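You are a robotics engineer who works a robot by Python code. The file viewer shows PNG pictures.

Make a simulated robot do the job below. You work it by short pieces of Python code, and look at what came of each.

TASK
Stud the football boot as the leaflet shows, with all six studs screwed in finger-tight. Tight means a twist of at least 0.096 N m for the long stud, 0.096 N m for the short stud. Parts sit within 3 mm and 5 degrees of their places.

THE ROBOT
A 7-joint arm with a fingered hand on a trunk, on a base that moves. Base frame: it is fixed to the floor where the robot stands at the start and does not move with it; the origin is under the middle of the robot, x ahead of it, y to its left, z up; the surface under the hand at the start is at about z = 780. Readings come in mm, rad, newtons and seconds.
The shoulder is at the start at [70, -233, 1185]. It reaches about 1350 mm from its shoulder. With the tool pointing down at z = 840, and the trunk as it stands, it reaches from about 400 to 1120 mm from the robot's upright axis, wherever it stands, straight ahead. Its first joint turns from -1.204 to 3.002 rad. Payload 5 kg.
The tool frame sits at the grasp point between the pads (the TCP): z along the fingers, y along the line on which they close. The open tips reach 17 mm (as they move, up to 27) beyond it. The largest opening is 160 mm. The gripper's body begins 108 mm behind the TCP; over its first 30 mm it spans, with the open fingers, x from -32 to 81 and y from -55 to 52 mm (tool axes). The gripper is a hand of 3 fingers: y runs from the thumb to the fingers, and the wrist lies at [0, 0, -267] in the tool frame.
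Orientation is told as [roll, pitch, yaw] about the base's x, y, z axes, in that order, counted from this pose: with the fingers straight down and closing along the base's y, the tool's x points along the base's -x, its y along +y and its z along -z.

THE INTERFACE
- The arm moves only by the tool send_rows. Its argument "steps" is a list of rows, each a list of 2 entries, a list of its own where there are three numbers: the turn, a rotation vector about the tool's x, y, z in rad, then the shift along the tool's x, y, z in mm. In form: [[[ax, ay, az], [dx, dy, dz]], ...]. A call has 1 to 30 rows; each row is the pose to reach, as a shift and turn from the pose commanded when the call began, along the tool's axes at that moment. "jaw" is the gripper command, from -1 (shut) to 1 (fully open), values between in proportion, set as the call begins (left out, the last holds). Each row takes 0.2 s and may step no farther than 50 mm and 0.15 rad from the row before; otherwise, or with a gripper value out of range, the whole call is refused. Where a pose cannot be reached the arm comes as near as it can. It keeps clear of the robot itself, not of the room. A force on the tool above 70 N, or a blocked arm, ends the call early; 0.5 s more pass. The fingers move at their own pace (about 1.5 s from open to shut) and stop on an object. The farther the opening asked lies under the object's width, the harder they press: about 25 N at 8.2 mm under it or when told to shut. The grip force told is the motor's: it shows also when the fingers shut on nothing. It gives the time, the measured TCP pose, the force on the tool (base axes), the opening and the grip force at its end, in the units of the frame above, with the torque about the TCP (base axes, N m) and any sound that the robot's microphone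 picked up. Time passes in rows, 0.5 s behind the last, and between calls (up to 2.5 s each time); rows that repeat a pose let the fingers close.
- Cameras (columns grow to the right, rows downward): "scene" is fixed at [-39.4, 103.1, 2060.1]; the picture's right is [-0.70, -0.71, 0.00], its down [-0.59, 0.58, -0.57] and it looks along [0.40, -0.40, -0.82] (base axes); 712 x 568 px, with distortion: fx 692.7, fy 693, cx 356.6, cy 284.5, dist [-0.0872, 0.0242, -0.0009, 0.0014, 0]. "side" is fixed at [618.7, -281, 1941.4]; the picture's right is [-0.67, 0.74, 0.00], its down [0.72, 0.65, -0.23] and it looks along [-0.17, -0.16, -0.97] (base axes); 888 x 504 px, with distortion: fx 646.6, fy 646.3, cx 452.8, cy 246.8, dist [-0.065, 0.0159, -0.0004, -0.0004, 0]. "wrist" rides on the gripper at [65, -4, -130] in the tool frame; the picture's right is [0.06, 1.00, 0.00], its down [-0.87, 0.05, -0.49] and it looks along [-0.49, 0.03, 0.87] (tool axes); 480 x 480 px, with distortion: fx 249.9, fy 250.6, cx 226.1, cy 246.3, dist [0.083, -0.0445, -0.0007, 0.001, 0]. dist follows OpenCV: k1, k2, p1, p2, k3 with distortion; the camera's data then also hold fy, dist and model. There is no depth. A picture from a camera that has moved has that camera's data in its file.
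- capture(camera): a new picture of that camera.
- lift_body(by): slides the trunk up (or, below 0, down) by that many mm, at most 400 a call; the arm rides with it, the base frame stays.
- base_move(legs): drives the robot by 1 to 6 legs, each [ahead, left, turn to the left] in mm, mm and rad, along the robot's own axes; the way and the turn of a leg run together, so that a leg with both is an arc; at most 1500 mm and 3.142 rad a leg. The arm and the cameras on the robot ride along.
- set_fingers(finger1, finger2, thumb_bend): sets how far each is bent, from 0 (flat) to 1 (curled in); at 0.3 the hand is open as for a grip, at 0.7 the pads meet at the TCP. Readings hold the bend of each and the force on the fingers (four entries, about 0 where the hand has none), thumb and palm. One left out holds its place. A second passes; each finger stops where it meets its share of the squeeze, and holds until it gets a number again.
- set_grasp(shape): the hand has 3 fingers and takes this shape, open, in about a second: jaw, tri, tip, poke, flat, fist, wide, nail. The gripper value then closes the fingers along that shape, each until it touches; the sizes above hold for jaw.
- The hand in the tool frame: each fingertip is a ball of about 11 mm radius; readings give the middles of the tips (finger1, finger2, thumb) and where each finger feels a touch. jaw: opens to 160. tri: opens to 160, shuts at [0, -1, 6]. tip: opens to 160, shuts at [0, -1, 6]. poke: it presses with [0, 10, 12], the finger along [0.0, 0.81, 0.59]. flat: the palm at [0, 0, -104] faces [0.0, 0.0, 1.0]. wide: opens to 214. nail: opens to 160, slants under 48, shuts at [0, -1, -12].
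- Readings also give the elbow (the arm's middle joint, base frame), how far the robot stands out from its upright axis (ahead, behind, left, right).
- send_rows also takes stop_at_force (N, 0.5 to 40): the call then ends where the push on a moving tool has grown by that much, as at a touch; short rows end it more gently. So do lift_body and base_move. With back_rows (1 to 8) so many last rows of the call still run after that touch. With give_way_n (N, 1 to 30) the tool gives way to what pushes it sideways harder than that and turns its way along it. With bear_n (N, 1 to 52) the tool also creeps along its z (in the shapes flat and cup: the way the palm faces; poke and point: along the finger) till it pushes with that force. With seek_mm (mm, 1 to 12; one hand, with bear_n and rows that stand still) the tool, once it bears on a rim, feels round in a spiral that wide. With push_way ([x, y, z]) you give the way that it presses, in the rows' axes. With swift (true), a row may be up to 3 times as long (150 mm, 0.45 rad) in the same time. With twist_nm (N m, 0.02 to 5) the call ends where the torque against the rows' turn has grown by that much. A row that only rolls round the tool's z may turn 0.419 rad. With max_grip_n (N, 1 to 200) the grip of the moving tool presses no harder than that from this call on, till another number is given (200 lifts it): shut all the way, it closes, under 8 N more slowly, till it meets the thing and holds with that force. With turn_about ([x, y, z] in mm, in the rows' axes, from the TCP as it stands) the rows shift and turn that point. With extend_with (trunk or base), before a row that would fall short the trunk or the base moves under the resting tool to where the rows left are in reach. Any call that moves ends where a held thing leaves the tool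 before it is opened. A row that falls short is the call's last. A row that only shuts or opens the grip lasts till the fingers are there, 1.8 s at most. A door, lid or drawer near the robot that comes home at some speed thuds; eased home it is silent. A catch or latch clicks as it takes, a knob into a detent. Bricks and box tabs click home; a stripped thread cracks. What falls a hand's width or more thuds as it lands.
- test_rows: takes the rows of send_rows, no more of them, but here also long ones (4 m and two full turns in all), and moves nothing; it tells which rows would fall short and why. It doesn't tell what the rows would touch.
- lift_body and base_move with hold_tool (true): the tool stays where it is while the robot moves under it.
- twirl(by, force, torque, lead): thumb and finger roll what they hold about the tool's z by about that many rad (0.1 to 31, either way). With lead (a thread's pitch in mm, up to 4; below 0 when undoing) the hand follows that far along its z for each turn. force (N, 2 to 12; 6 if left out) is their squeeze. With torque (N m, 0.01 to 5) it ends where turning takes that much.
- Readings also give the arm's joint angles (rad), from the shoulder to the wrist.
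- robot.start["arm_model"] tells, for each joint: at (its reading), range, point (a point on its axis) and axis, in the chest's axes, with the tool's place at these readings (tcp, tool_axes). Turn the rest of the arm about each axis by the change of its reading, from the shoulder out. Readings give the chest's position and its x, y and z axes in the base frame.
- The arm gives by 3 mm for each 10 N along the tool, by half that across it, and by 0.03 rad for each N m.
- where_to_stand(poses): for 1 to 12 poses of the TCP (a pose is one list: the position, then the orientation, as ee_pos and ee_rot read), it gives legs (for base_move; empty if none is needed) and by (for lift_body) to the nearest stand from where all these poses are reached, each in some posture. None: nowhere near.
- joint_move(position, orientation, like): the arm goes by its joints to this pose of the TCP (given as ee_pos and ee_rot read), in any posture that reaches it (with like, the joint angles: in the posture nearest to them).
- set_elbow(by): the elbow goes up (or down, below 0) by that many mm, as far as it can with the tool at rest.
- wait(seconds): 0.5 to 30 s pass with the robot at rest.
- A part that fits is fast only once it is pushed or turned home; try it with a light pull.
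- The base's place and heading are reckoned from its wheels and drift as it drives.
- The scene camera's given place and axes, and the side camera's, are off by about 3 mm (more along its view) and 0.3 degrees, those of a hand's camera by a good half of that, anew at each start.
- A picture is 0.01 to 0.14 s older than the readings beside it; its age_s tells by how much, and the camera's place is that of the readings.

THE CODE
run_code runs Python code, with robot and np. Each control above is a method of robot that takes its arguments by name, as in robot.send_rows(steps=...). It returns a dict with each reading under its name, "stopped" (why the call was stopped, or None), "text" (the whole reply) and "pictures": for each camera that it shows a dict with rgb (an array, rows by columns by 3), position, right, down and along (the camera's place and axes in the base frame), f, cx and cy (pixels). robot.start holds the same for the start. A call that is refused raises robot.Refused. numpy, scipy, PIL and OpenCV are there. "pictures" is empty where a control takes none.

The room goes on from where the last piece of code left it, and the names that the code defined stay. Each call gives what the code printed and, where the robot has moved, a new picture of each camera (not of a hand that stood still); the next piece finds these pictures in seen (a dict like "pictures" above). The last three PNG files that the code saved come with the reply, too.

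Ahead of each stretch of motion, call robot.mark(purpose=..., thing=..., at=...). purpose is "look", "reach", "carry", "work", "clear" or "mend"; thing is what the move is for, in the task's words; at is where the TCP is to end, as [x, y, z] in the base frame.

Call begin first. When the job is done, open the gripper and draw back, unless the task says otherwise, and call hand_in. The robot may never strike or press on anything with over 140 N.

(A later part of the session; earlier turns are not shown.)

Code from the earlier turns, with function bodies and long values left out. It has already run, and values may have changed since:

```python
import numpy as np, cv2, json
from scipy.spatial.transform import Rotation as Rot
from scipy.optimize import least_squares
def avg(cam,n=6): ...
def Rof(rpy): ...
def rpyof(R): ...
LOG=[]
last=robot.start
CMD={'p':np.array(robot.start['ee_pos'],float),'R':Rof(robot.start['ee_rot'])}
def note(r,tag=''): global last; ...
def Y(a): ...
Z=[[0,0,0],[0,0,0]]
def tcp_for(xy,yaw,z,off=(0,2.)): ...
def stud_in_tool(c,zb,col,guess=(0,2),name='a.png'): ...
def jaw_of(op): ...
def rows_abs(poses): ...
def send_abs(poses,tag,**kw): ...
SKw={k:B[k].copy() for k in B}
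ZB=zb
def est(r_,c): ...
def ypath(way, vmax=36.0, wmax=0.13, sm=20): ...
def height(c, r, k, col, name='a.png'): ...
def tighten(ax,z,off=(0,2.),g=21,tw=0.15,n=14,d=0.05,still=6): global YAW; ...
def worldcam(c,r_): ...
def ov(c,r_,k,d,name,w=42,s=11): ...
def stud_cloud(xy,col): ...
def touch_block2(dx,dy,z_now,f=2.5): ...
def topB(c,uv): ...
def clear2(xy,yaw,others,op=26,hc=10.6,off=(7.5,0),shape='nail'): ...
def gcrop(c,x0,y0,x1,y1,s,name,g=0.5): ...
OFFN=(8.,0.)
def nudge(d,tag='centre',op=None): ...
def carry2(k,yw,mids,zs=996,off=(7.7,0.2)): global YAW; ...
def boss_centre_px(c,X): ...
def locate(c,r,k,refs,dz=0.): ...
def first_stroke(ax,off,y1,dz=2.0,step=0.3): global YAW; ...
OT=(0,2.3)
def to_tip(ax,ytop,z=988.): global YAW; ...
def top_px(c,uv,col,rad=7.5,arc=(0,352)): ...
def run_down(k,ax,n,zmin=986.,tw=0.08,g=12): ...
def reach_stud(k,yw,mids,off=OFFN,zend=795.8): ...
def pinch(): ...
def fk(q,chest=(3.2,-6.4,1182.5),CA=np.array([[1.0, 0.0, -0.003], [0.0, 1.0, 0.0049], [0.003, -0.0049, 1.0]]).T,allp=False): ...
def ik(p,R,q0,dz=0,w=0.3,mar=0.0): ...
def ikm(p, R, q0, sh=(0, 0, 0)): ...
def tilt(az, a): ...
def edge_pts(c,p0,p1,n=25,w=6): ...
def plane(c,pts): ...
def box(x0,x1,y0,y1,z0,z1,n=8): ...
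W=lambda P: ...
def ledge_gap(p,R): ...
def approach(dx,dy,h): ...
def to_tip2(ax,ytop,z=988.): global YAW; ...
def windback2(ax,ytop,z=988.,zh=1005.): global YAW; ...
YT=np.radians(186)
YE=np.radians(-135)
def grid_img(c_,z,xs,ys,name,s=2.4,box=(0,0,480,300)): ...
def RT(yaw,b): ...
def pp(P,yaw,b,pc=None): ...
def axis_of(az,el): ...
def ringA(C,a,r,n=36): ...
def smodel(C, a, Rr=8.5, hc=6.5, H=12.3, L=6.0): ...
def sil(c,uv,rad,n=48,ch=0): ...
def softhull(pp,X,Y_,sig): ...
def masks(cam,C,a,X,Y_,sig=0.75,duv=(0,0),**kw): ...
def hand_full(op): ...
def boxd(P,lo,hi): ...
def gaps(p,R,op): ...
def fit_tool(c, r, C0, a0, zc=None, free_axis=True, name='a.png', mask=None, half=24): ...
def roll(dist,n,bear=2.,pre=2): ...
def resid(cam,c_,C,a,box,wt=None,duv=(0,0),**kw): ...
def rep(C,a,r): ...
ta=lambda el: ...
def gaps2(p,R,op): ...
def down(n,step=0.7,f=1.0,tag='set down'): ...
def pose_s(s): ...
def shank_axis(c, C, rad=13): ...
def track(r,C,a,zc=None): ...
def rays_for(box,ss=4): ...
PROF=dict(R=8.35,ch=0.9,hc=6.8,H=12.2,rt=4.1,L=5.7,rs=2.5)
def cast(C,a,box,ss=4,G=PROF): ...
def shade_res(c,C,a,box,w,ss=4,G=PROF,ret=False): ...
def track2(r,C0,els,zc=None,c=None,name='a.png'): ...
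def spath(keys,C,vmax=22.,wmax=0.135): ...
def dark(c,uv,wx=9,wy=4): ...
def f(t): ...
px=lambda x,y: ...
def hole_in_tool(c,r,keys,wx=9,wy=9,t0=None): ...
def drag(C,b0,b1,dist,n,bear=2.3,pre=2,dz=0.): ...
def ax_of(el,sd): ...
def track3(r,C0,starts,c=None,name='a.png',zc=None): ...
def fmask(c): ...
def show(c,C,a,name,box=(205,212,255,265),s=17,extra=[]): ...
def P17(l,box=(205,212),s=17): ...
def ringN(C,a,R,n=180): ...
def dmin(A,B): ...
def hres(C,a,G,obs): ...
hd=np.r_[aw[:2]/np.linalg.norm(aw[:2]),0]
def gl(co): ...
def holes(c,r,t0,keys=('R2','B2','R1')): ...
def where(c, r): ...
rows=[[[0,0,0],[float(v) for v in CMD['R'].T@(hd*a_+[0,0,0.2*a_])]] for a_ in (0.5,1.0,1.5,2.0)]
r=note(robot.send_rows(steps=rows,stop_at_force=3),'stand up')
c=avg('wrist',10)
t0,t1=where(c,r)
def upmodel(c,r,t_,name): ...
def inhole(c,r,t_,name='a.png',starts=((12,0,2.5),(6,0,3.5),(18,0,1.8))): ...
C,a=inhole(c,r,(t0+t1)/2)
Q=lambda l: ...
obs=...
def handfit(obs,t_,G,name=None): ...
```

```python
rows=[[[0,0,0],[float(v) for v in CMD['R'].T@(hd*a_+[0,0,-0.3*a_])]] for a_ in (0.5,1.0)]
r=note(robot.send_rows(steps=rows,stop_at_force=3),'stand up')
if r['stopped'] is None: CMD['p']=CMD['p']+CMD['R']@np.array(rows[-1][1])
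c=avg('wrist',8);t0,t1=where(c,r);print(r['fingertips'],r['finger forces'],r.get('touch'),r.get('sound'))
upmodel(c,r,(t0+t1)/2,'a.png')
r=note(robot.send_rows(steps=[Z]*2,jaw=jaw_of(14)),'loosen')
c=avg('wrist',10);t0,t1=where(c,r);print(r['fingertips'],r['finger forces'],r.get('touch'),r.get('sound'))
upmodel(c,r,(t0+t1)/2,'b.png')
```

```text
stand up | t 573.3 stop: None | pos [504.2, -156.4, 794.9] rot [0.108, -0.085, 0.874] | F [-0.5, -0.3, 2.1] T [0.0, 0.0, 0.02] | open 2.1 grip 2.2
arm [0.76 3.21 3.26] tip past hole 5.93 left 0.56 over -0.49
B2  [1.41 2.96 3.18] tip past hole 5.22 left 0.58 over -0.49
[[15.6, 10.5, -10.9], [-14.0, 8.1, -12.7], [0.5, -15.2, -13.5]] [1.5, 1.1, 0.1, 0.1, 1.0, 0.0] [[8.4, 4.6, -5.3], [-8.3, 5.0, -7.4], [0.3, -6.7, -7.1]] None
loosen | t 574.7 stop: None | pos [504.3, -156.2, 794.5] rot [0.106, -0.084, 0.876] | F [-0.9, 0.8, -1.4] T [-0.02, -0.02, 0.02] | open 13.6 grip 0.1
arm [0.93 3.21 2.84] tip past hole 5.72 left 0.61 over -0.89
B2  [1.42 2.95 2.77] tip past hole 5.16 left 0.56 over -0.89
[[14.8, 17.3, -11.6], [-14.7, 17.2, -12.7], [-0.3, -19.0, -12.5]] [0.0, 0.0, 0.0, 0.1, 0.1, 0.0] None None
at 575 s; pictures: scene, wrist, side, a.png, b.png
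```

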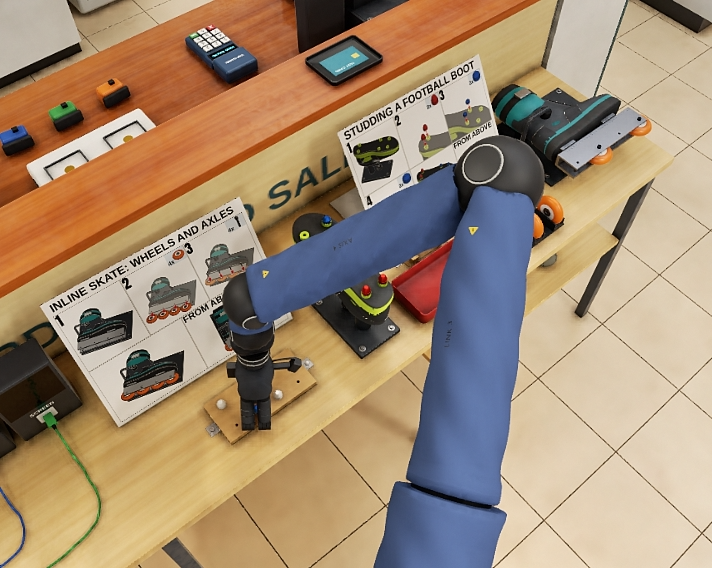

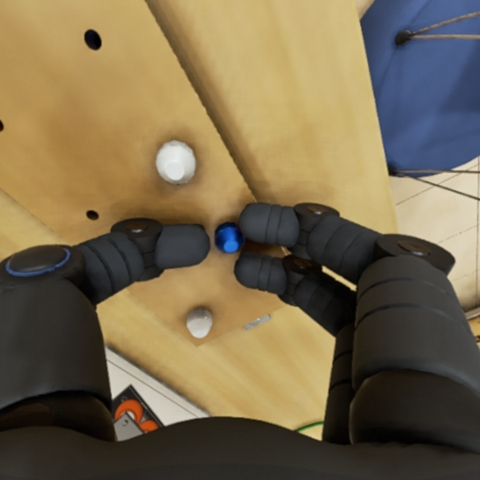

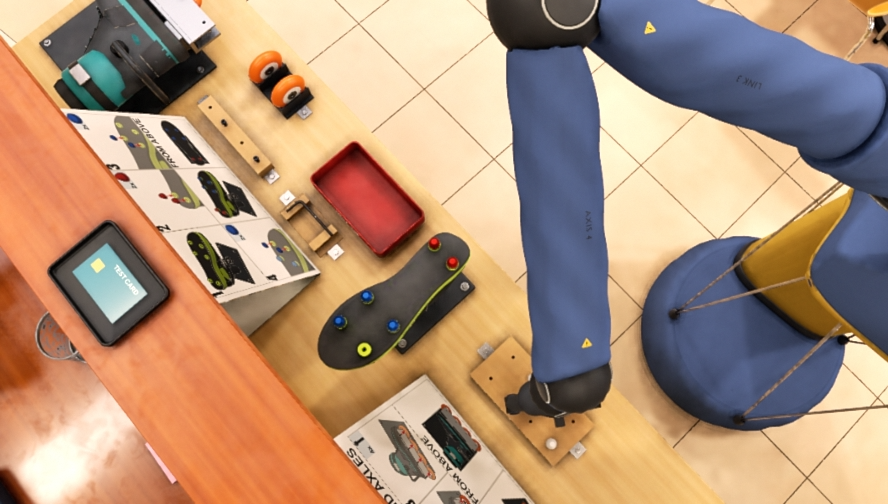

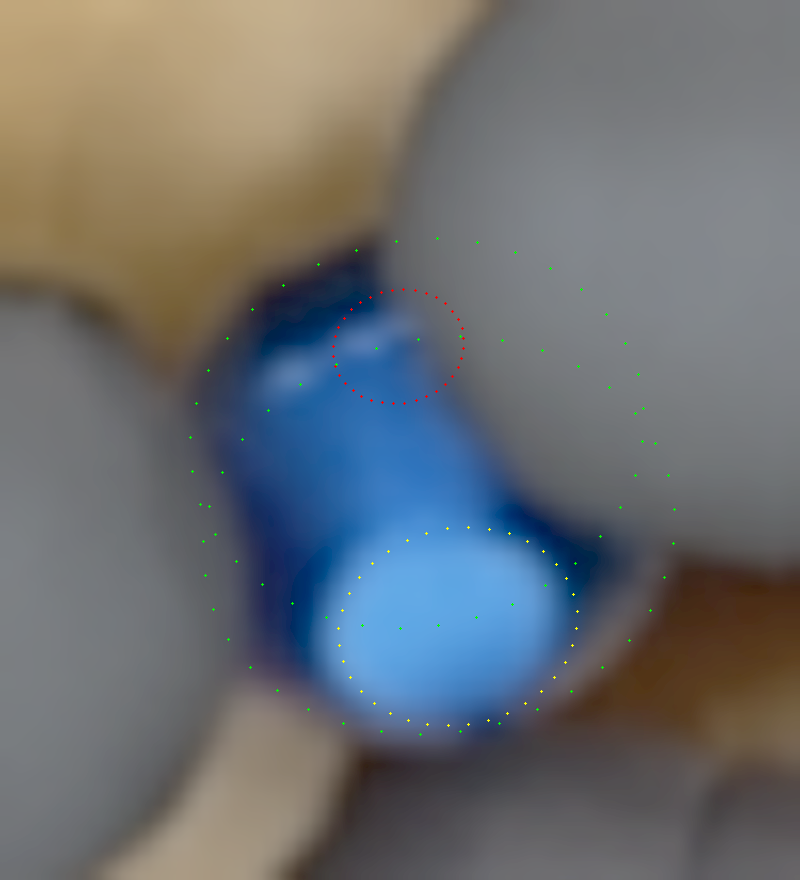

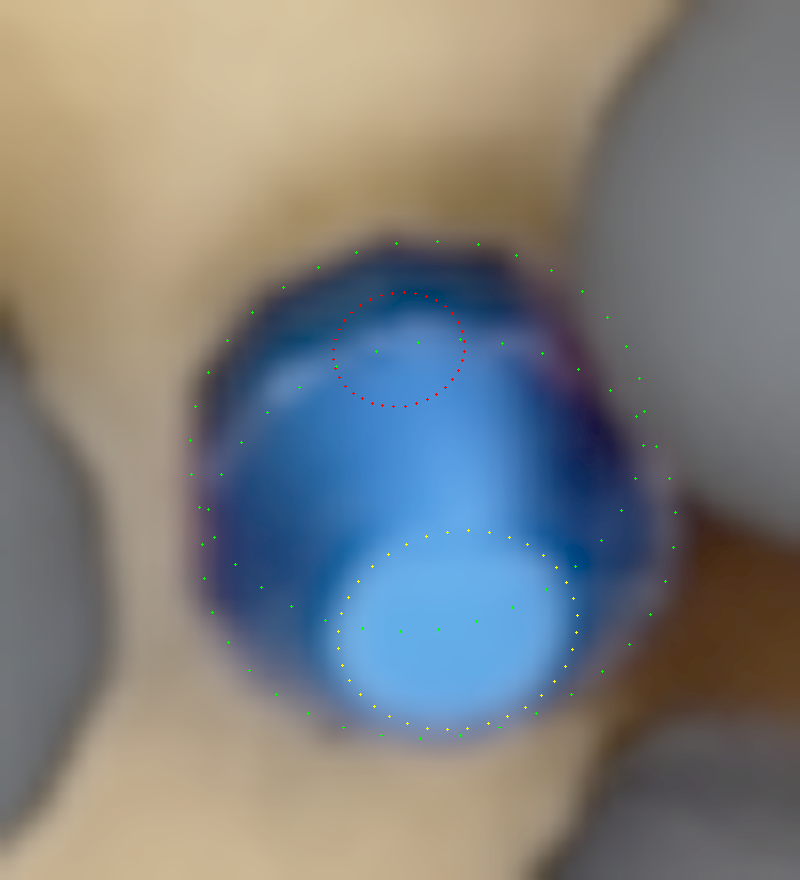

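```python
for i,(t,r_) in enumerate(LOG):
    if t in('close','carry') or 'lift' in t:
        print(i,t,r_.get('t'),r_['ee_pos'],r_['ee_rot'],'op',r_['opening'],r_['finger_force'],r_.get('fingertips'),r_.get('finger forces'),r_.get('touch'),r_['stopped'])
print(OFFN,SKw['TL'],OT,np.degrees([YT,YE]))
```

```text
5 close 10.9 [548.3, -261.9, 813.9] [0.0, 0.0, -0.001] op 9.1 5.1 [[15.3, 7.7, 5.2], [-15.2, 8.5, 5.6], [0.1, -18.0, 2.8]] [1.4, 2.7, 0.0, 0.0, 0.4, 0.0] [[8.1, 4.5, 8.9], [-7.5, 4.9, 9.5], [0.1, -7.3, 5.4]] None
12 close 25.2 [546.3, -261.0, 793.8] [0.004, 0.001, -1.045] op 4.6 7.1 [[14.3, 12.6, -12.1], [-14.4, 8.9, -12.7], [0.5, -14.2, -14.4]] [3.2, 1.8, 0.0, 0.1, 3.8, 0.0] [[7.5, 6.9, -6.1], [-7.6, 5.1, -9.3], [0.0, -5.8, -9.6]] None
13 lift 27.4 [546.5, -261.9, 823.2] [-0.001, 0.0, -1.045] op 2.9 7.1 [[15.0, 12.1, -11.0], [-14.7, 9.0, -11.9], [-0.5, -14.9, -12.2]] [4.3, 2.9, 0.0, 0.1, 4.7, 0.0] [[8.2, 7.7, -5.3], [-7.4, 6.2, -8.8], [1.8, -5.6, -8.4]] None
36 close 146.9 [505.8, -154.8, 793.9] [0.004, 0.0, 0.87] op 4.8 6.8 [[15.1, 11.2, -11.3], [-15.4, 10.2, -13.0], [-0.3, -14.7, -13.5]] [3.0, 1.7, 0.0, 0.0, 3.8, 0.1] [[7.5, 6.1, -7.7], [-6.3, 5.8, -9.3], [-1.8, -6.3, -9.8]] None
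37 carry 150.8 [469.3, -420.1, 1000.9] [0.003, -0.003, 2.007] op 0.0 10.0 [[15.1, 7.7, -12.5], [-14.5, 6.8, -12.5], [0.1, -14.4, -13.1]] [4.9, 4.8, 0.1, 0.0, 7.5, 0.0] [[7.7, 4.7, -8.8], [-7.6, 3.9, -9.3], [0.4, -5.0, -7.3]] None
83 close 267.1 [495.4, -255.0, 792.6] [0.0, -0.002, 1.568] op 6.3 3.8 [[14.6, 8.8, -12.3], [-14.2, 14.6, -11.8], [-0.3, -16.0, -14.5]] [0.7, 3.0, 0.0, 0.0, 2.5, 0.1] [[5.2, 6.5, -10.2], [-10.2, 7.8, -3.5], [0.0, -7.0, -10.5]] None
84 lift 268.4 [496.9, -254.0, 797.2] [0.0, -0.002, 1.568] op 5.4 3.5 [[14.8, 8.4, -11.7], [-14.8, 12.5, -12.3], [-0.3, -16.0, -14.5]] [1.2, 1.8, 0.0, 0.0, 1.5, 0.0] [[7.1, 5.5, -7.5], [-9.1, 5.4, -3.4], [-0.1, -5.8, -9.3]] None
85 carry 270.4 [501.7, -269.3, 925.9] [0.0, -0.005, 2.01] op 0.0 5.1 [[15.4, 4.6, -12.5], [-15.0, 7.2, -13.0], [0.2, -10.0, -14.7]] [0.0, 0.0, 0.0, 0.1, 0.1, 0.0] None stopped in row 8: the held thing left the tool; the commanded pose is now the measured one
88 close 277.5 [547.0, -212.1, 794.9] [-0.003, -0.002, -2.619] op 6.2 6.3 [[15.1, 15.1, -10.7], [-14.4, 8.4, -12.4], [0.1, -17.3, -13.1]] [4.4, 0.0, 0.1, 0.0, 4.8, 0.0] [[9.6, 7.5, -2.9], None, [5.4, -8.9, -3.8]] None
89 lift 278.2 [546.3, -212.3, 797.2] [-0.003, -0.002, -2.619] op 6.0 6.9 [[15.1, 15.1, -10.7], [-14.4, 8.4, -12.4], [0.1, -17.3, -13.1]] [4.5, 0.0, 0.0, 0.0, 4.5, 0.1] [[9.0, 8.8, -3.4], None, [5.9, -8.8, -2.9]] None
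91 carry 284.1 [585.9, -483.5, 995.1] [0.0, -0.004, -2.795] op 5.4 5.7 [[15.1, 15.1, -10.7], [-14.4, 8.4, -12.4], [0.1, -17.3, -13.1]] [4.3, 0.1, 0.1, 0.0, 4.4, 0.0] [[9.3, 8.5, -2.5], None, [4.6, -8.7, -2.9]] None
113 close 351.2 [556.3, -152.9, 794.3] [0.004, -0.001, 1.744] op 4.7 5.7 [[15.0, 16.6, -11.4], [-15.6, 7.4, -13.2], [0.7, -16.3, -13.1]] [4.3, 0.1, 0.0, 0.0, 5.3, 0.0] [[9.0, 8.5, -2.0], None, [5.1, -8.8, -4.7]] None
114 lift 351.9 [554.4, -153.3, 799.8] [0.004, -0.003, 1.744] op 4.3 5.6 [[15.0, 16.6, -11.4], [-15.6, 7.4, -13.2], [0.7, -16.3, -13.1]] [3.9, 0.1, 0.0, 0.1, 5.1, 0.0] [[8.8, 8.9, -2.0], None, [6.4, -8.7, -3.8]] None
115 carry 355.5 [595.9, -414.0, 994.5] [0.006, -0.003, 2.185] op 4.4 6.0 [[15.0, 16.6, -11.4], [-15.6, 7.4, -13.2], [0.7, -16.3, -13.1]] [4.7, 0.0, 0.1, 0.0, 4.8, 0.1] [[9.2, 9.2, -2.0], None, [5.2, -8.2, -4.9]] None
138 close 425.1 [501.0, -101.7, 795.0] [0.002, 0.001, 2.272] op 5.5 6.2 [[15.1, 15.1, -10.9], [-14.6, 7.7, -13.0], [0.3, -16.8, -12.7]] [4.9, 0.1, 0.0, 0.0, 5.0, 0.0] [[8.3, 7.9, -2.4], None, [6.6, -9.0, -4.0]] None
139 lift 425.8 [500.3, -99.5, 797.3] [0.002, 0.001, 2.272] op 5.4 2.1 [[15.1, 15.1, -10.9], [-14.6, 7.7, -13.0], [0.3, -16.8, -12.7]] [3.7, 0.0, 0.0, 0.0, 3.9, 0.1] [[8.9, 7.5, -2.6], None, [4.6, -9.5, -4.5]] None
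140 carry 430.4 [641.8, -485.9, 995.2] [0.001, -0.003, -3.09] op 4.7 6.0 [[15.1, 15.1, -10.9], [-14.6, 7.7, -13.0], [0.3, -16.8, -12.7]] [5.0, 0.1, 0.0, 0.1, 5.1, 0.0] [[9.3, 7.5, -1.6], None, [5.2, -9.3, -4.4]] None
164 close 507.3 [443.9, -359.5, 788.0] [-0.007, -0.227, -2.041] op 5.3 4.3 [[15.2, 15.0, -11.0], [-14.7, 10.0, -12.5], [0.3, -17.4, -12.3]] [3.7, 0.0, 0.1, 0.0, 3.7, 0.0] [[8.8, 8.6, -1.2], None, [2.3, -7.5, -2.3]] None
173 close 521.0 [456.7, -329.5, 784.6] [0.0, 0.137, -1.92] op 5.2 5.5 [[15.4, 15.5, -11.2], [-14.6, 9.6, -12.3], [0.1, -16.2, -12.1]] [4.7, 0.0, 0.1, 0.0, 5.0, 0.0] [[10.3, 7.6, -4.5], None, [6.9, -10.8, -1.0]] None
185 close 545.5 [514.5, -132.2, 798.8] [0.003, 0.188, 0.979] op 6.3 4.7 [[14.8, 14.3, -10.8], [-14.9, 9.0, -12.6], [0.3, -16.4, -13.0]] [3.8, 0.0, 0.1, 0.0, 3.5, 0.0] [[9.2, 8.2, -5.5], None, [7.3, -9.3, -1.4]] None
(8.0, 0.0) [ 651.448 -431.033  969.207] (0, 2.3) [ 186. -135.]
at 575 s; pictures: none, as the robot has not moved
```

```python
Rw=Rof(r['ee_rot']);Pst=np.array(r['ee_pos'])+Rw@((t0+t1)/2);print(Pst,CMD['p'])
yw=np.radians(50);tg=tcp_for(Pst[:2],yw,794.7,off=(8.0,0));print(tg)
Ra=CMD['R'];rv=Rot.from_matrix(Y(yw)@Ra.T).as_rotvec();pa=CMD['p'].copy()
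ps=[]
for s_,dz in ((0.0,1.0),(0.25,1.8),(0.65,1.8),(0.92,1.0),(1,0)):
    ps.append((pa+(tg-pa)*s_+[0,0,dz],Rot.from_rotvec(rv*s_).as_matrix()@Ra))
for p_,R_ in ps: print(p_.round(1),(R_.T@(Pst+[0,0,6]-p_)).round(1),gaps2(p_,R_,23))
robot.mark(purpose="reach",thing="short blue stud, now upright in the block",at=[round(float(v),1) for v in tg])
r=send_abs(ps,'to pinch',jaw=jaw_of(23));YAW=yw
c=avg('wrist',8);e=est(r,c);s_=stud_in_tool(c,e[2]-ZB,'B',guess=OFFN);print(e,CMD['p'],s_,topB(c,(223.5,234)))
```

```text
[ 501.104 -154.792  791.949] [ 503.44  -155.927  794.886]
[ 506.246 -148.663  794.7  ]
[ 503.4 -155.9  795.9] [ 0.4  2.7 -1.8] {'boot': 162, 'plate': 173, 'table': 13, 'block': -1, 'white': 19, 'leaflet': 75, 'body': 90}
[ 504.1 -154.1  796.6] [ 2.4  2.  -1.3] {'boot': 168, 'plate': 177, 'table': 15, 'block': 1, 'white': 21, 'leaflet': 77, 'body': 92}
[ 505.3 -151.2  796.6] [ 5.4  1.  -1.5] {'boot': 178, 'plate': 183, 'table': 16, 'block': 2, 'white': 24, 'leaflet': 78, 'body': 95}
[ 506.  -149.2  795.7] [ 7.4  0.2 -2.3] {'boot': 185, 'plate': 186, 'table': 16, 'block': 1, 'white': 27, 'leaflet': 79, 'body': 96}
[ 506.2 -148.7  794.7] [ 8.  -0.  -3.2] {'boot': 187, 'plate': 187, 'table': 15, 'block': 1, 'white': 27, 'leaflet': 79, 'body': 96}
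to pinch | t 576.0 stop: None | pos [507.1, -149.4, 793.2] rot [0.004, -0.002, 0.874] | F [0.2, -0.6, -0.2] T [-0.01, -0.01, 0.02] | open 21.3 grip 0.1
     j7 0.295 tips [[14.6, 22.0, -12.4], [-14.7, 22.2, -12.7], [-0.1, -22.6, -13.6]] ff [0.0, 0.0, 0.0, 0.0, 0.1, 0.0] None 
[ 507.82  -149.013  793.735] [ 506.246 -148.663  794.7  ] (array([ 9.015,  0.021, -1.174]), np.float64(0.4642170138475176)) [223.8  232.57]
at 576 s; pictures: scene, wrist, side, a.png
```

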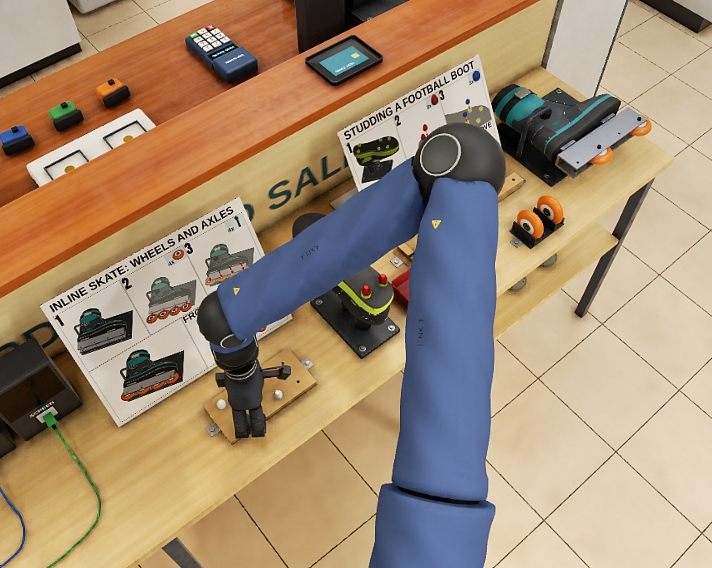

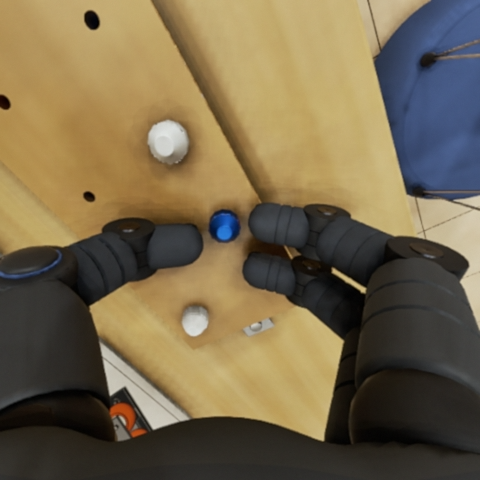

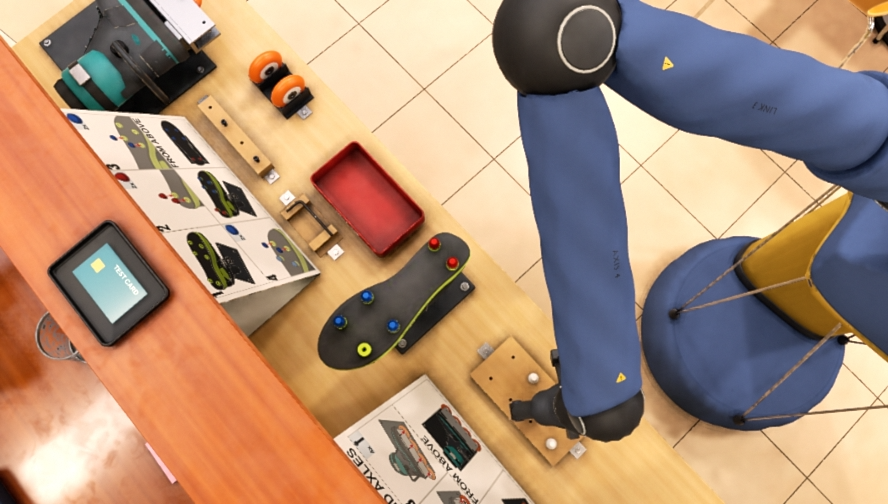

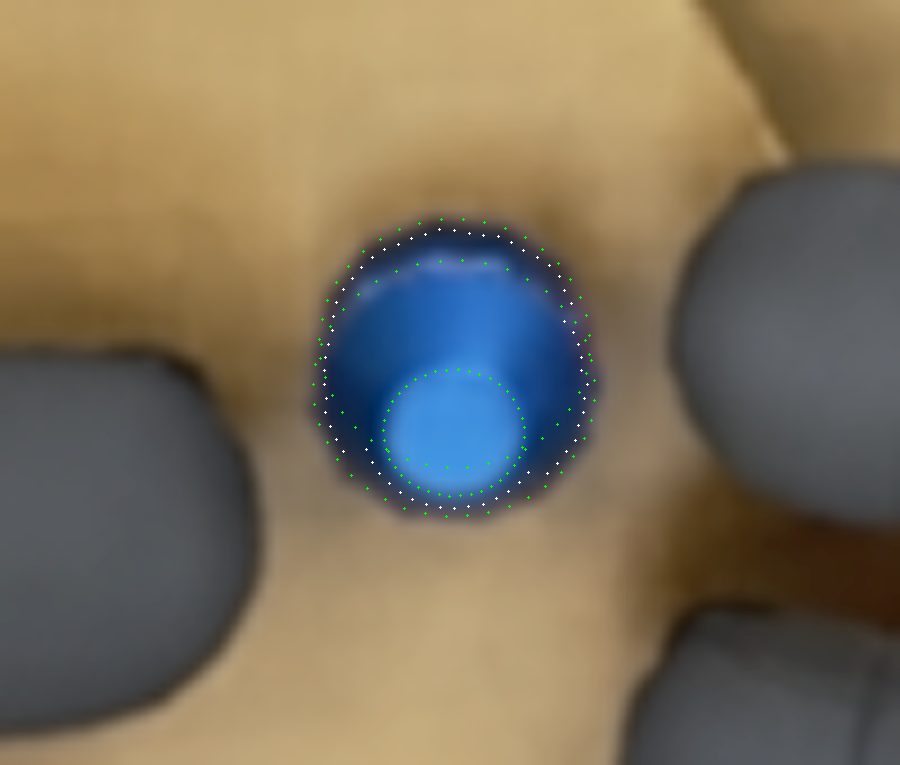

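```python
r=nudge([1.1,-0.1,-0.5])
c=avg('wrist',6);e=est(r,c);s_=stud_in_tool(c,e[2]-ZB,'B',guess=OFFN);print(e,CMD['p'],s_,topB(c,(223.5,234)))
if 7.0<s_[0][0]<8.7 and abs(s_[0][1])<0.8 and 793.4<e[2]<795.4:
    r,c2=pinch()
```

```text
centre | t 576.6 stop: None | pos [505.4, -148.9, 794.6] rot [0.004, -0.002, 0.874] | F [0.2, -1.1, 0.9] T [-0.01, 0.02, -0.02] | open 21.3 grip 0.1
[ 505.351 -149.329  794.304] [ 505.615 -149.57   795.2  ] (array([ 8.477, -0.709, -1.154]), np.float64(0.5188352525763646)) [222.74 232.87]
close | t 578.6 stop: None | pos [505.7, -149.1, 794.7] rot [0.004, -0.002, 0.874] | F [1.1, -0.8, 1.0] T [0.02, 0.03, 0.03] | open 4.5 grip 6.3
[[15.8, 16.4, -10.8], [-14.8, 7.1, -13.1], [0.2, -16.8, -12.8]] [4.6, 0.2, 0.1, 0.0, 5.7, 0.0] [[9.9, 9.0, -3.2], None, [5.7, -9.2, -2.7]]
[array([222.75, 232.86]), array([224.12, 232.5 ])]
at 579 s; pictures: scene, wrist, side, a.png, b.png
```

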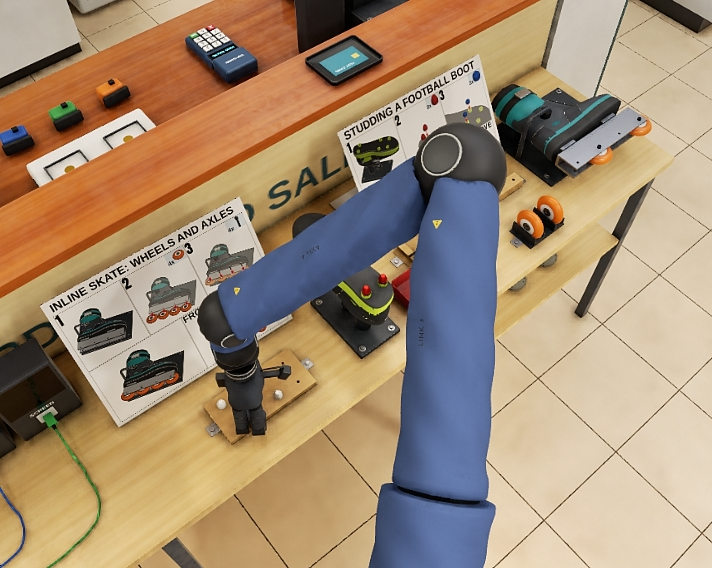

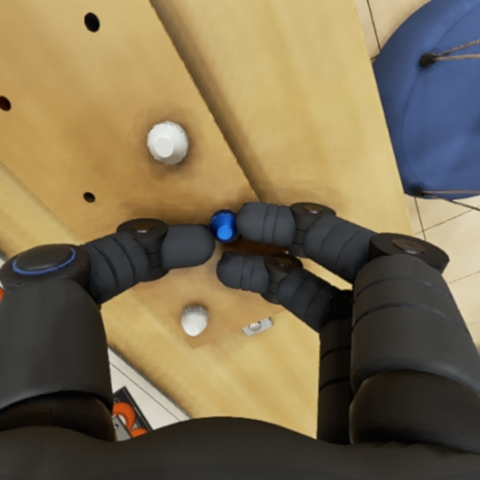

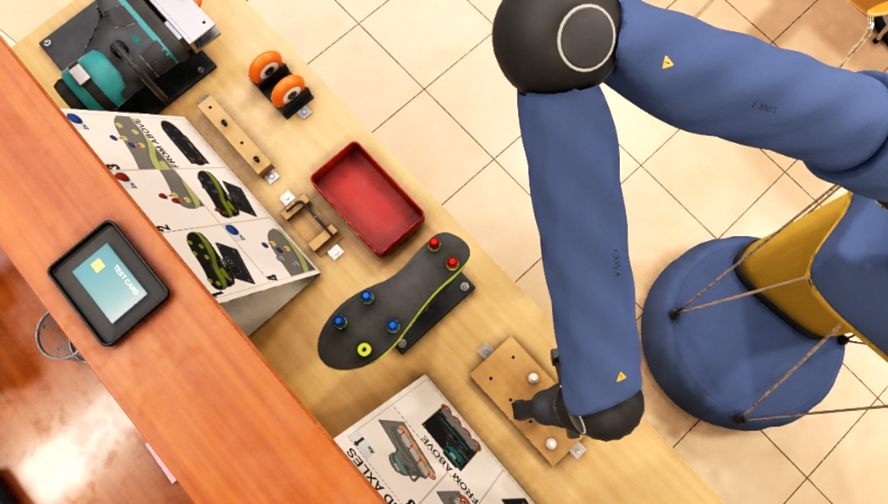

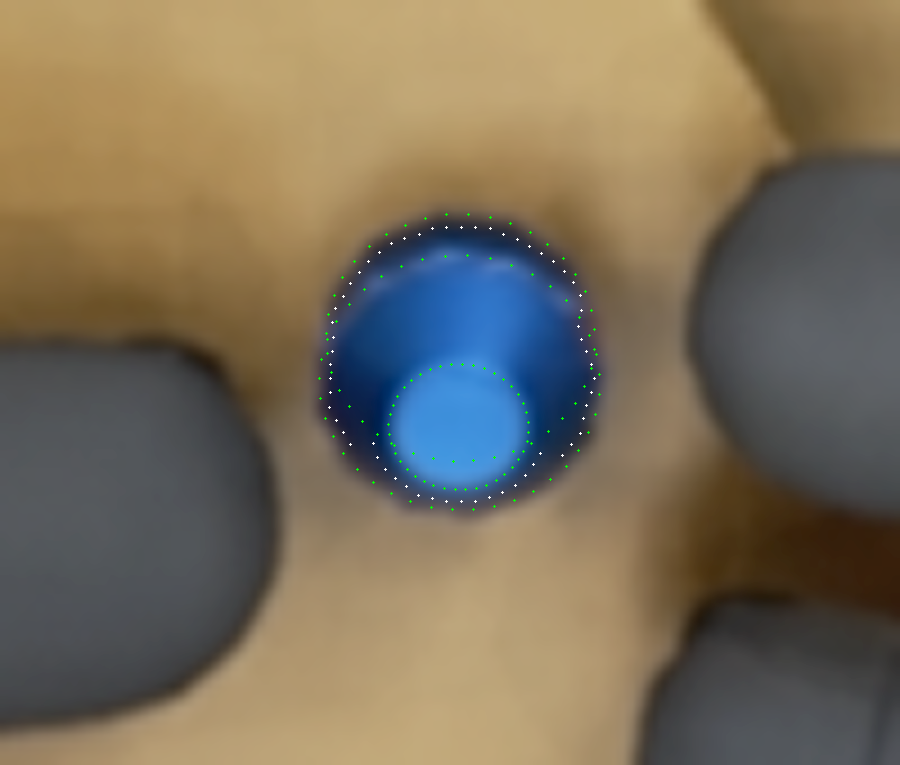

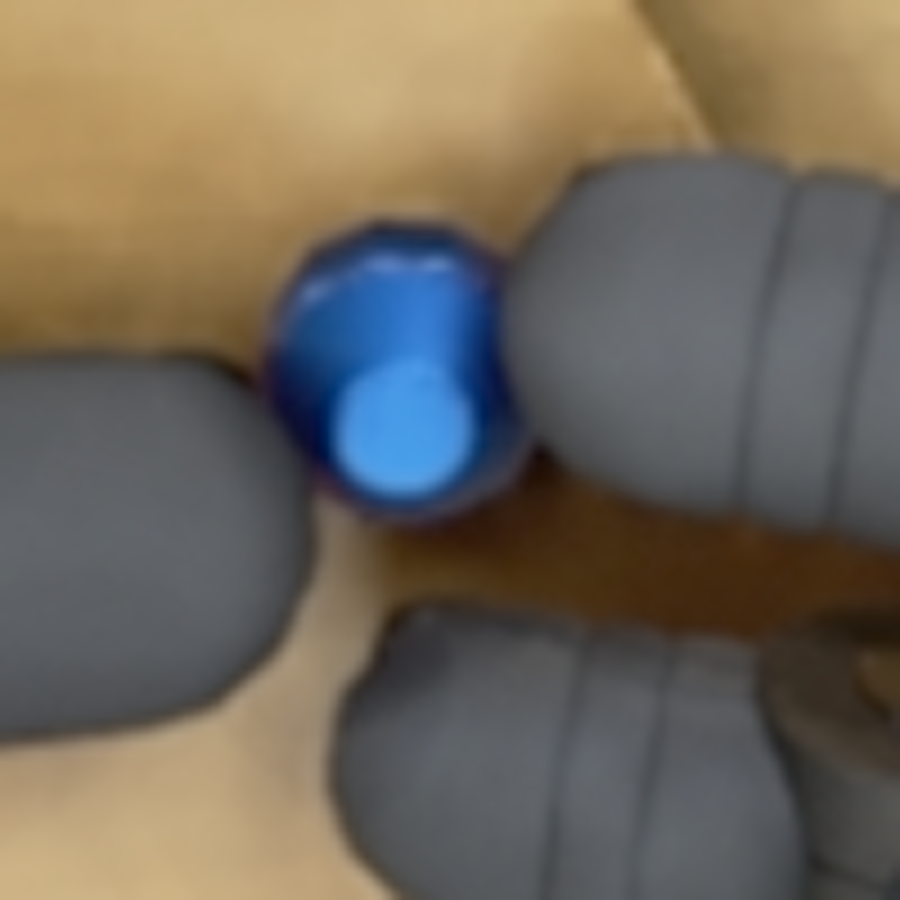

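```python
tgt=tcp_for(SKw['TL'],np.radians(183),996,off=(8.5,0.1))
robot.mark(purpose="carry",thing="short blue stud to the last toe socket",at=[round(float(v),1) for v in tgt])
r=nudge([0,0,-3.5],'lift');print(r['fingertips'],r['finger forces'],r.get('touch'))
c=avg('wrist',6);print(topB(c,(224,233)));gcrop(c,180,185,280,285,9,'a.png',0.7)
p=CMD['p'].copy();yw=np.radians(183)
mids=[([522,-185,950],np.radians(92)),([560,-310,1016],np.radians(135)),([615,-400,1014],np.radians(168))]
sv=CMD['p'].copy();CMD['p']=p+[0,0,4]
poses=[(p+[0,0,4],Y(YAW))]+ypath([(p+[0,0,40],YAW)]+mids+[(tgt+[0,0,14],yw),(tgt,yw)],vmax=32,wmax=0.135)
CMD['p']=sv
for p_,R_ in poses: print(p_.round(0),round(np.degrees(rpyof(R_)[2])),gaps(p_,R_,8),round(ledge_gap(p_,R_)))
print(len(poses),robot.test_rows(steps=rows_abs(poses))['text'][:300])
```

```text
lift | t 579.2 stop: None | pos [505.3, -150.0, 798.2] rot [0.004, -0.002, 0.874] | F [0.5, -0.9, -0.1] T [-0.01, -0.02, 0.01] | open 4.2 grip 6.5
[[15.8, 16.4, -10.8], [-15.1, 5.5, -13.1], [0.2, -16.8, -12.8]] [4.7, 0.0, 0.0, 0.0, 4.5, 0.0] [[10.3, 8.3, -4.2], None, [6.2, -9.2, -3.3]]
[224.64 232.01]
[ 506. -150.  803.] 50 {'boot': 186, 'plate': 193, 'table': 23, 'block': 9, 'white': 29, 'leaflet': 89} 351
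[ 506. -150.  813.] 50 {'boot': 186, 'plate': 197, 'table': 33, 'block': 19, 'white': 34, 'leaflet': 94} 345
[ 506. -150.  835.] 51 {'boot': 185, 'plate': 205, 'table': 55, 'block': 41, 'white': 46, 'leaflet': 104} 333
[ 509. -156.  859.] 58 {'boot': 175, 'plate': 214, 'table': 79, 'block': 65, 'white': 63, 'leaflet': 109} 312
[ 511. -162.  879.] 65 {'boot': 166, 'plate': 221, 'table': 99, 'block': 84, 'white': 77, 'leaflet': 113} 293
[ 514. -169.  898.] 72 {'boot': 161, 'plate': 229, 'table': 118, 'block': 104, 'white': 94, 'leaflet': 117} 273
[ 517. -175.  918.] 80 {'boot': 159, 'plate': 232, 'table': 138, 'block': 124, 'white': 112, 'leaflet': 122} 255
[ 520. -181.  938.] 87 {'boot': 162, 'plate': 238, 'table': 158, 'block': 144, 'white': 131, 'leaflet': 129} 237
[ 525. -193.  954.] 95 {'boot': 160, 'plate': 238, 'table': 174, 'block': 160, 'white': 148, 'leaflet': 133} 219
[ 531. -215.  966.] 102 {'boot': 152, 'plate': 231, 'table': 186, 'block': 172, 'white': 160, 'leaflet': 132} 198
[ 538. -237.  977.] 110 {'boot': 128, 'plate': 227, 'table': 197, 'block': 183, 'white': 173, 'leaflet': 132} 178
[ 544. -258.  989.] 117 {'boot': 105, 'plate': 225, 'table': 209, 'block': 195, 'white': 188, 'leaflet': 133} 160
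[ 551. -280. 1000.] 125 {'boot': 85, 'plate': 227, 'table': 220, 'block': 206, 'white': 207, 'leaflet': 135} 142
[ 557. -302. 1011.] 132 {'boot': 68, 'plate': 231, 'table': 231, 'block': 217, 'white': 227, 'leaflet': 136} 127
[ 568. -322. 1016.] 140 {'boot': 52, 'plate': 230, 'table': 236, 'block': 222, 'white': 242, 'leaflet': 130} 109
[ 580. -343. 1015.] 147 {'boot': 38, 'plate': 227, 'table': 235, 'block': 223, 'white': 254, 'leaflet': 121} 91
[ 592. -363. 1015.] 154 {'boot': 30, 'plate': 225, 'table': 235, 'block': 226, 'white': 266, 'leaflet': 112} 74
[ 605. -383. 1014.] 162 {'boot': 24, 'plate': 224, 'table': 234, 'block': 231, 'white': 277, 'leaflet': 96} 58
[ 618. -402. 1014.] 169 {'boot': 23, 'plate': 223, 'table': 234, 'block': 237, 'white': 289, 'leaflet': 81} 43
[ 631. -418. 1012.] 177 {'boot': 20, 'plate': 223, 'table': 232, 'block': 241, 'white': 299, 'leaflet': 65} 29
[ 641. -429. 1006.] -178 {'boot': 14, 'plate': 218, 'table': 226, 'block': 241, 'white': 304, 'leaflet': 51} 19
[ 643. -431.  996.] -177 {'boot': 4, 'plate': 208, 'table': 216, 'block': 233, 'white': 299, 'leaflet': 44} 23
22 every row is in reach
fingertips at the last pose, as now bent (base frame): [[659.0, -447.0, 1007.0], [628.0, -438.0, 1009.0], [642.0, -414.0, 1009.0]]
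at 579 s; pictures: scene, wrist, side, a.png
```

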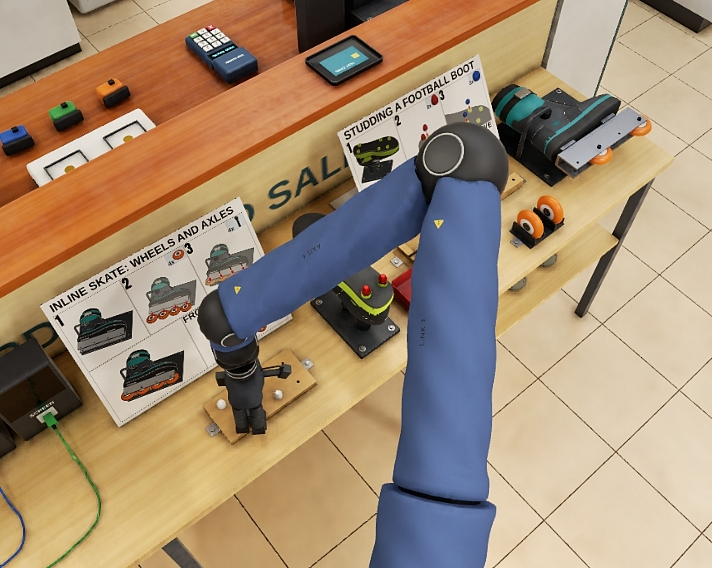

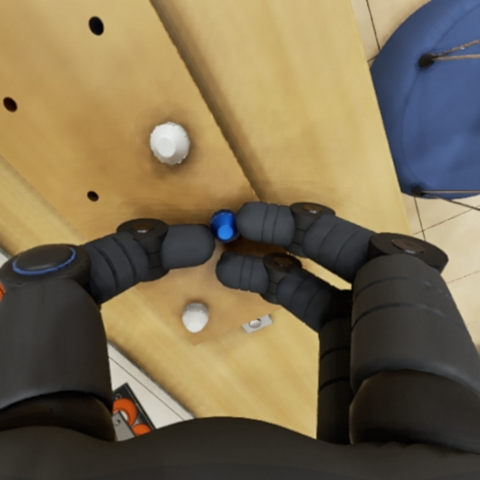

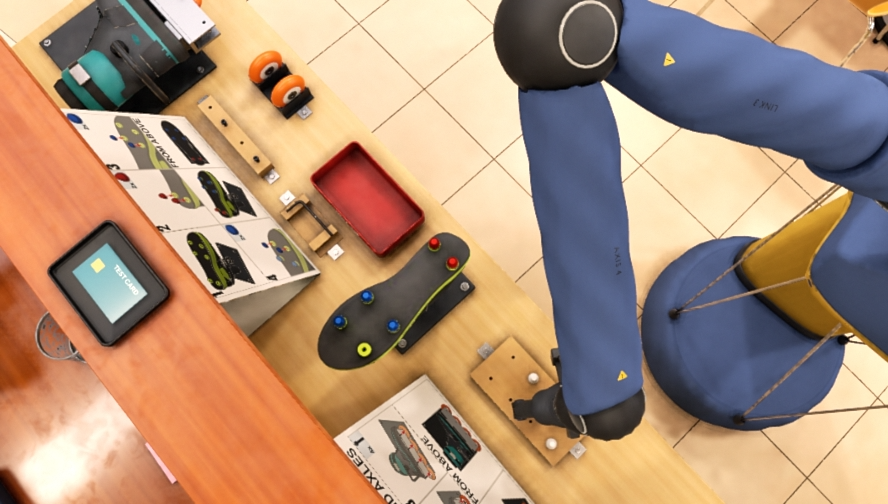

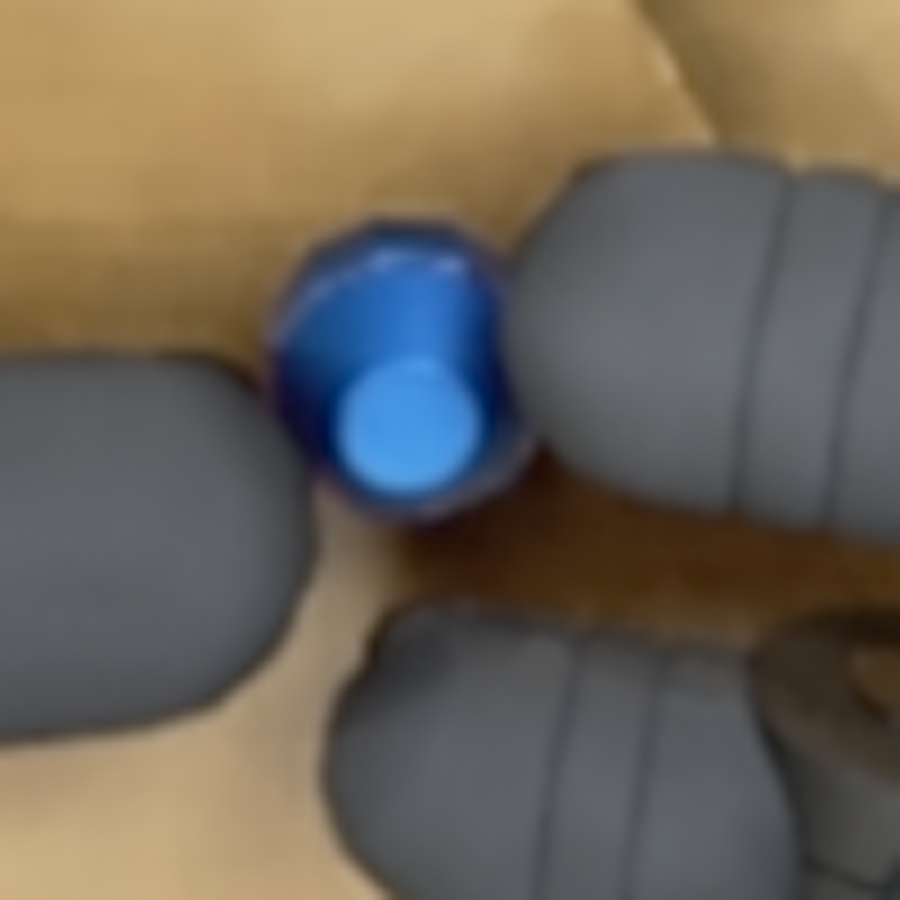

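```python
r=send_abs(poses,'carry');YAW=yw
print(r['text'])
c=avg('wrist',8);e=est(r,c);print(e,topB(c,(224,233)));gcrop(c,160,150,300,290,7,'a.png',0.7)
```

```text
carry | t 584.2 stop: None | pos [644.2, -431.6, 995.2] rot [0.002, -0.004, -3.092] | F [-0.5, 0.0, 1.1] T [0.02, 0.0, 0.02] | open 4.0 grip 6.3
     j7 -2.63 tips [[14.2, 15.5, -11.5], [-15.1, 5.5, -13.1], [0.2, -17.0, -12.1]] ff [4.9, 0.0, 0.0, 0.1, 4.8, 0.0] [[9.5, 7.9, -1.9], None, [6.3, -9.2, -3.0]] 
t: 584.2
ee_pos: [644.2, -431.6, 995.2]
ee_rot: [0.002, -0.004, -3.092]
wrist_force: [-0.5, 0.0, 1.1]
ft_torque: [0.02, 0.0, 0.02]
opening: 4.0
finger_force: 6.3
shape: nail
bend: [0.72, 0.76, 0.59]
finger forces: [4.9, 0.0, 0.0, 0.1, 4.8, 0.0]
fingertips: [[14.2, 15.5, -11.5], [-15.1, 5.5, -13.1], [0.2, -17.0, -12.1]]
touch: [[9.5, 7.9, -1.9], -, [6.3, -9.2, -3.0]]
joint angles: [-0.52, 2.395, 0.105, 1.646, -0.93, 0.642, -2.63]
elbow: [225.1, -403.4, 1525.3]
joints allow a turn about the tool's z of: [5.76, -0.524]
trunk travel left (down, up): [-573.0, 367.0]
robot x, y, heading: [-80.2, 211.8, -0.004]
stands out: [817.0, 280.0, 280.0, 718.0]
chest position: [-75.8, 204.2, 1183.2]
chest axes: [[1.0, -0.0051, -0.0036], [0.0051, 1.0, 0.0054], [0.0036, -0.0055, 1.0]]
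[ 643.736 -431.038  995.168] [222.91 232.53]
at 584 s; pictures: scene, wrist, side, a.png
```

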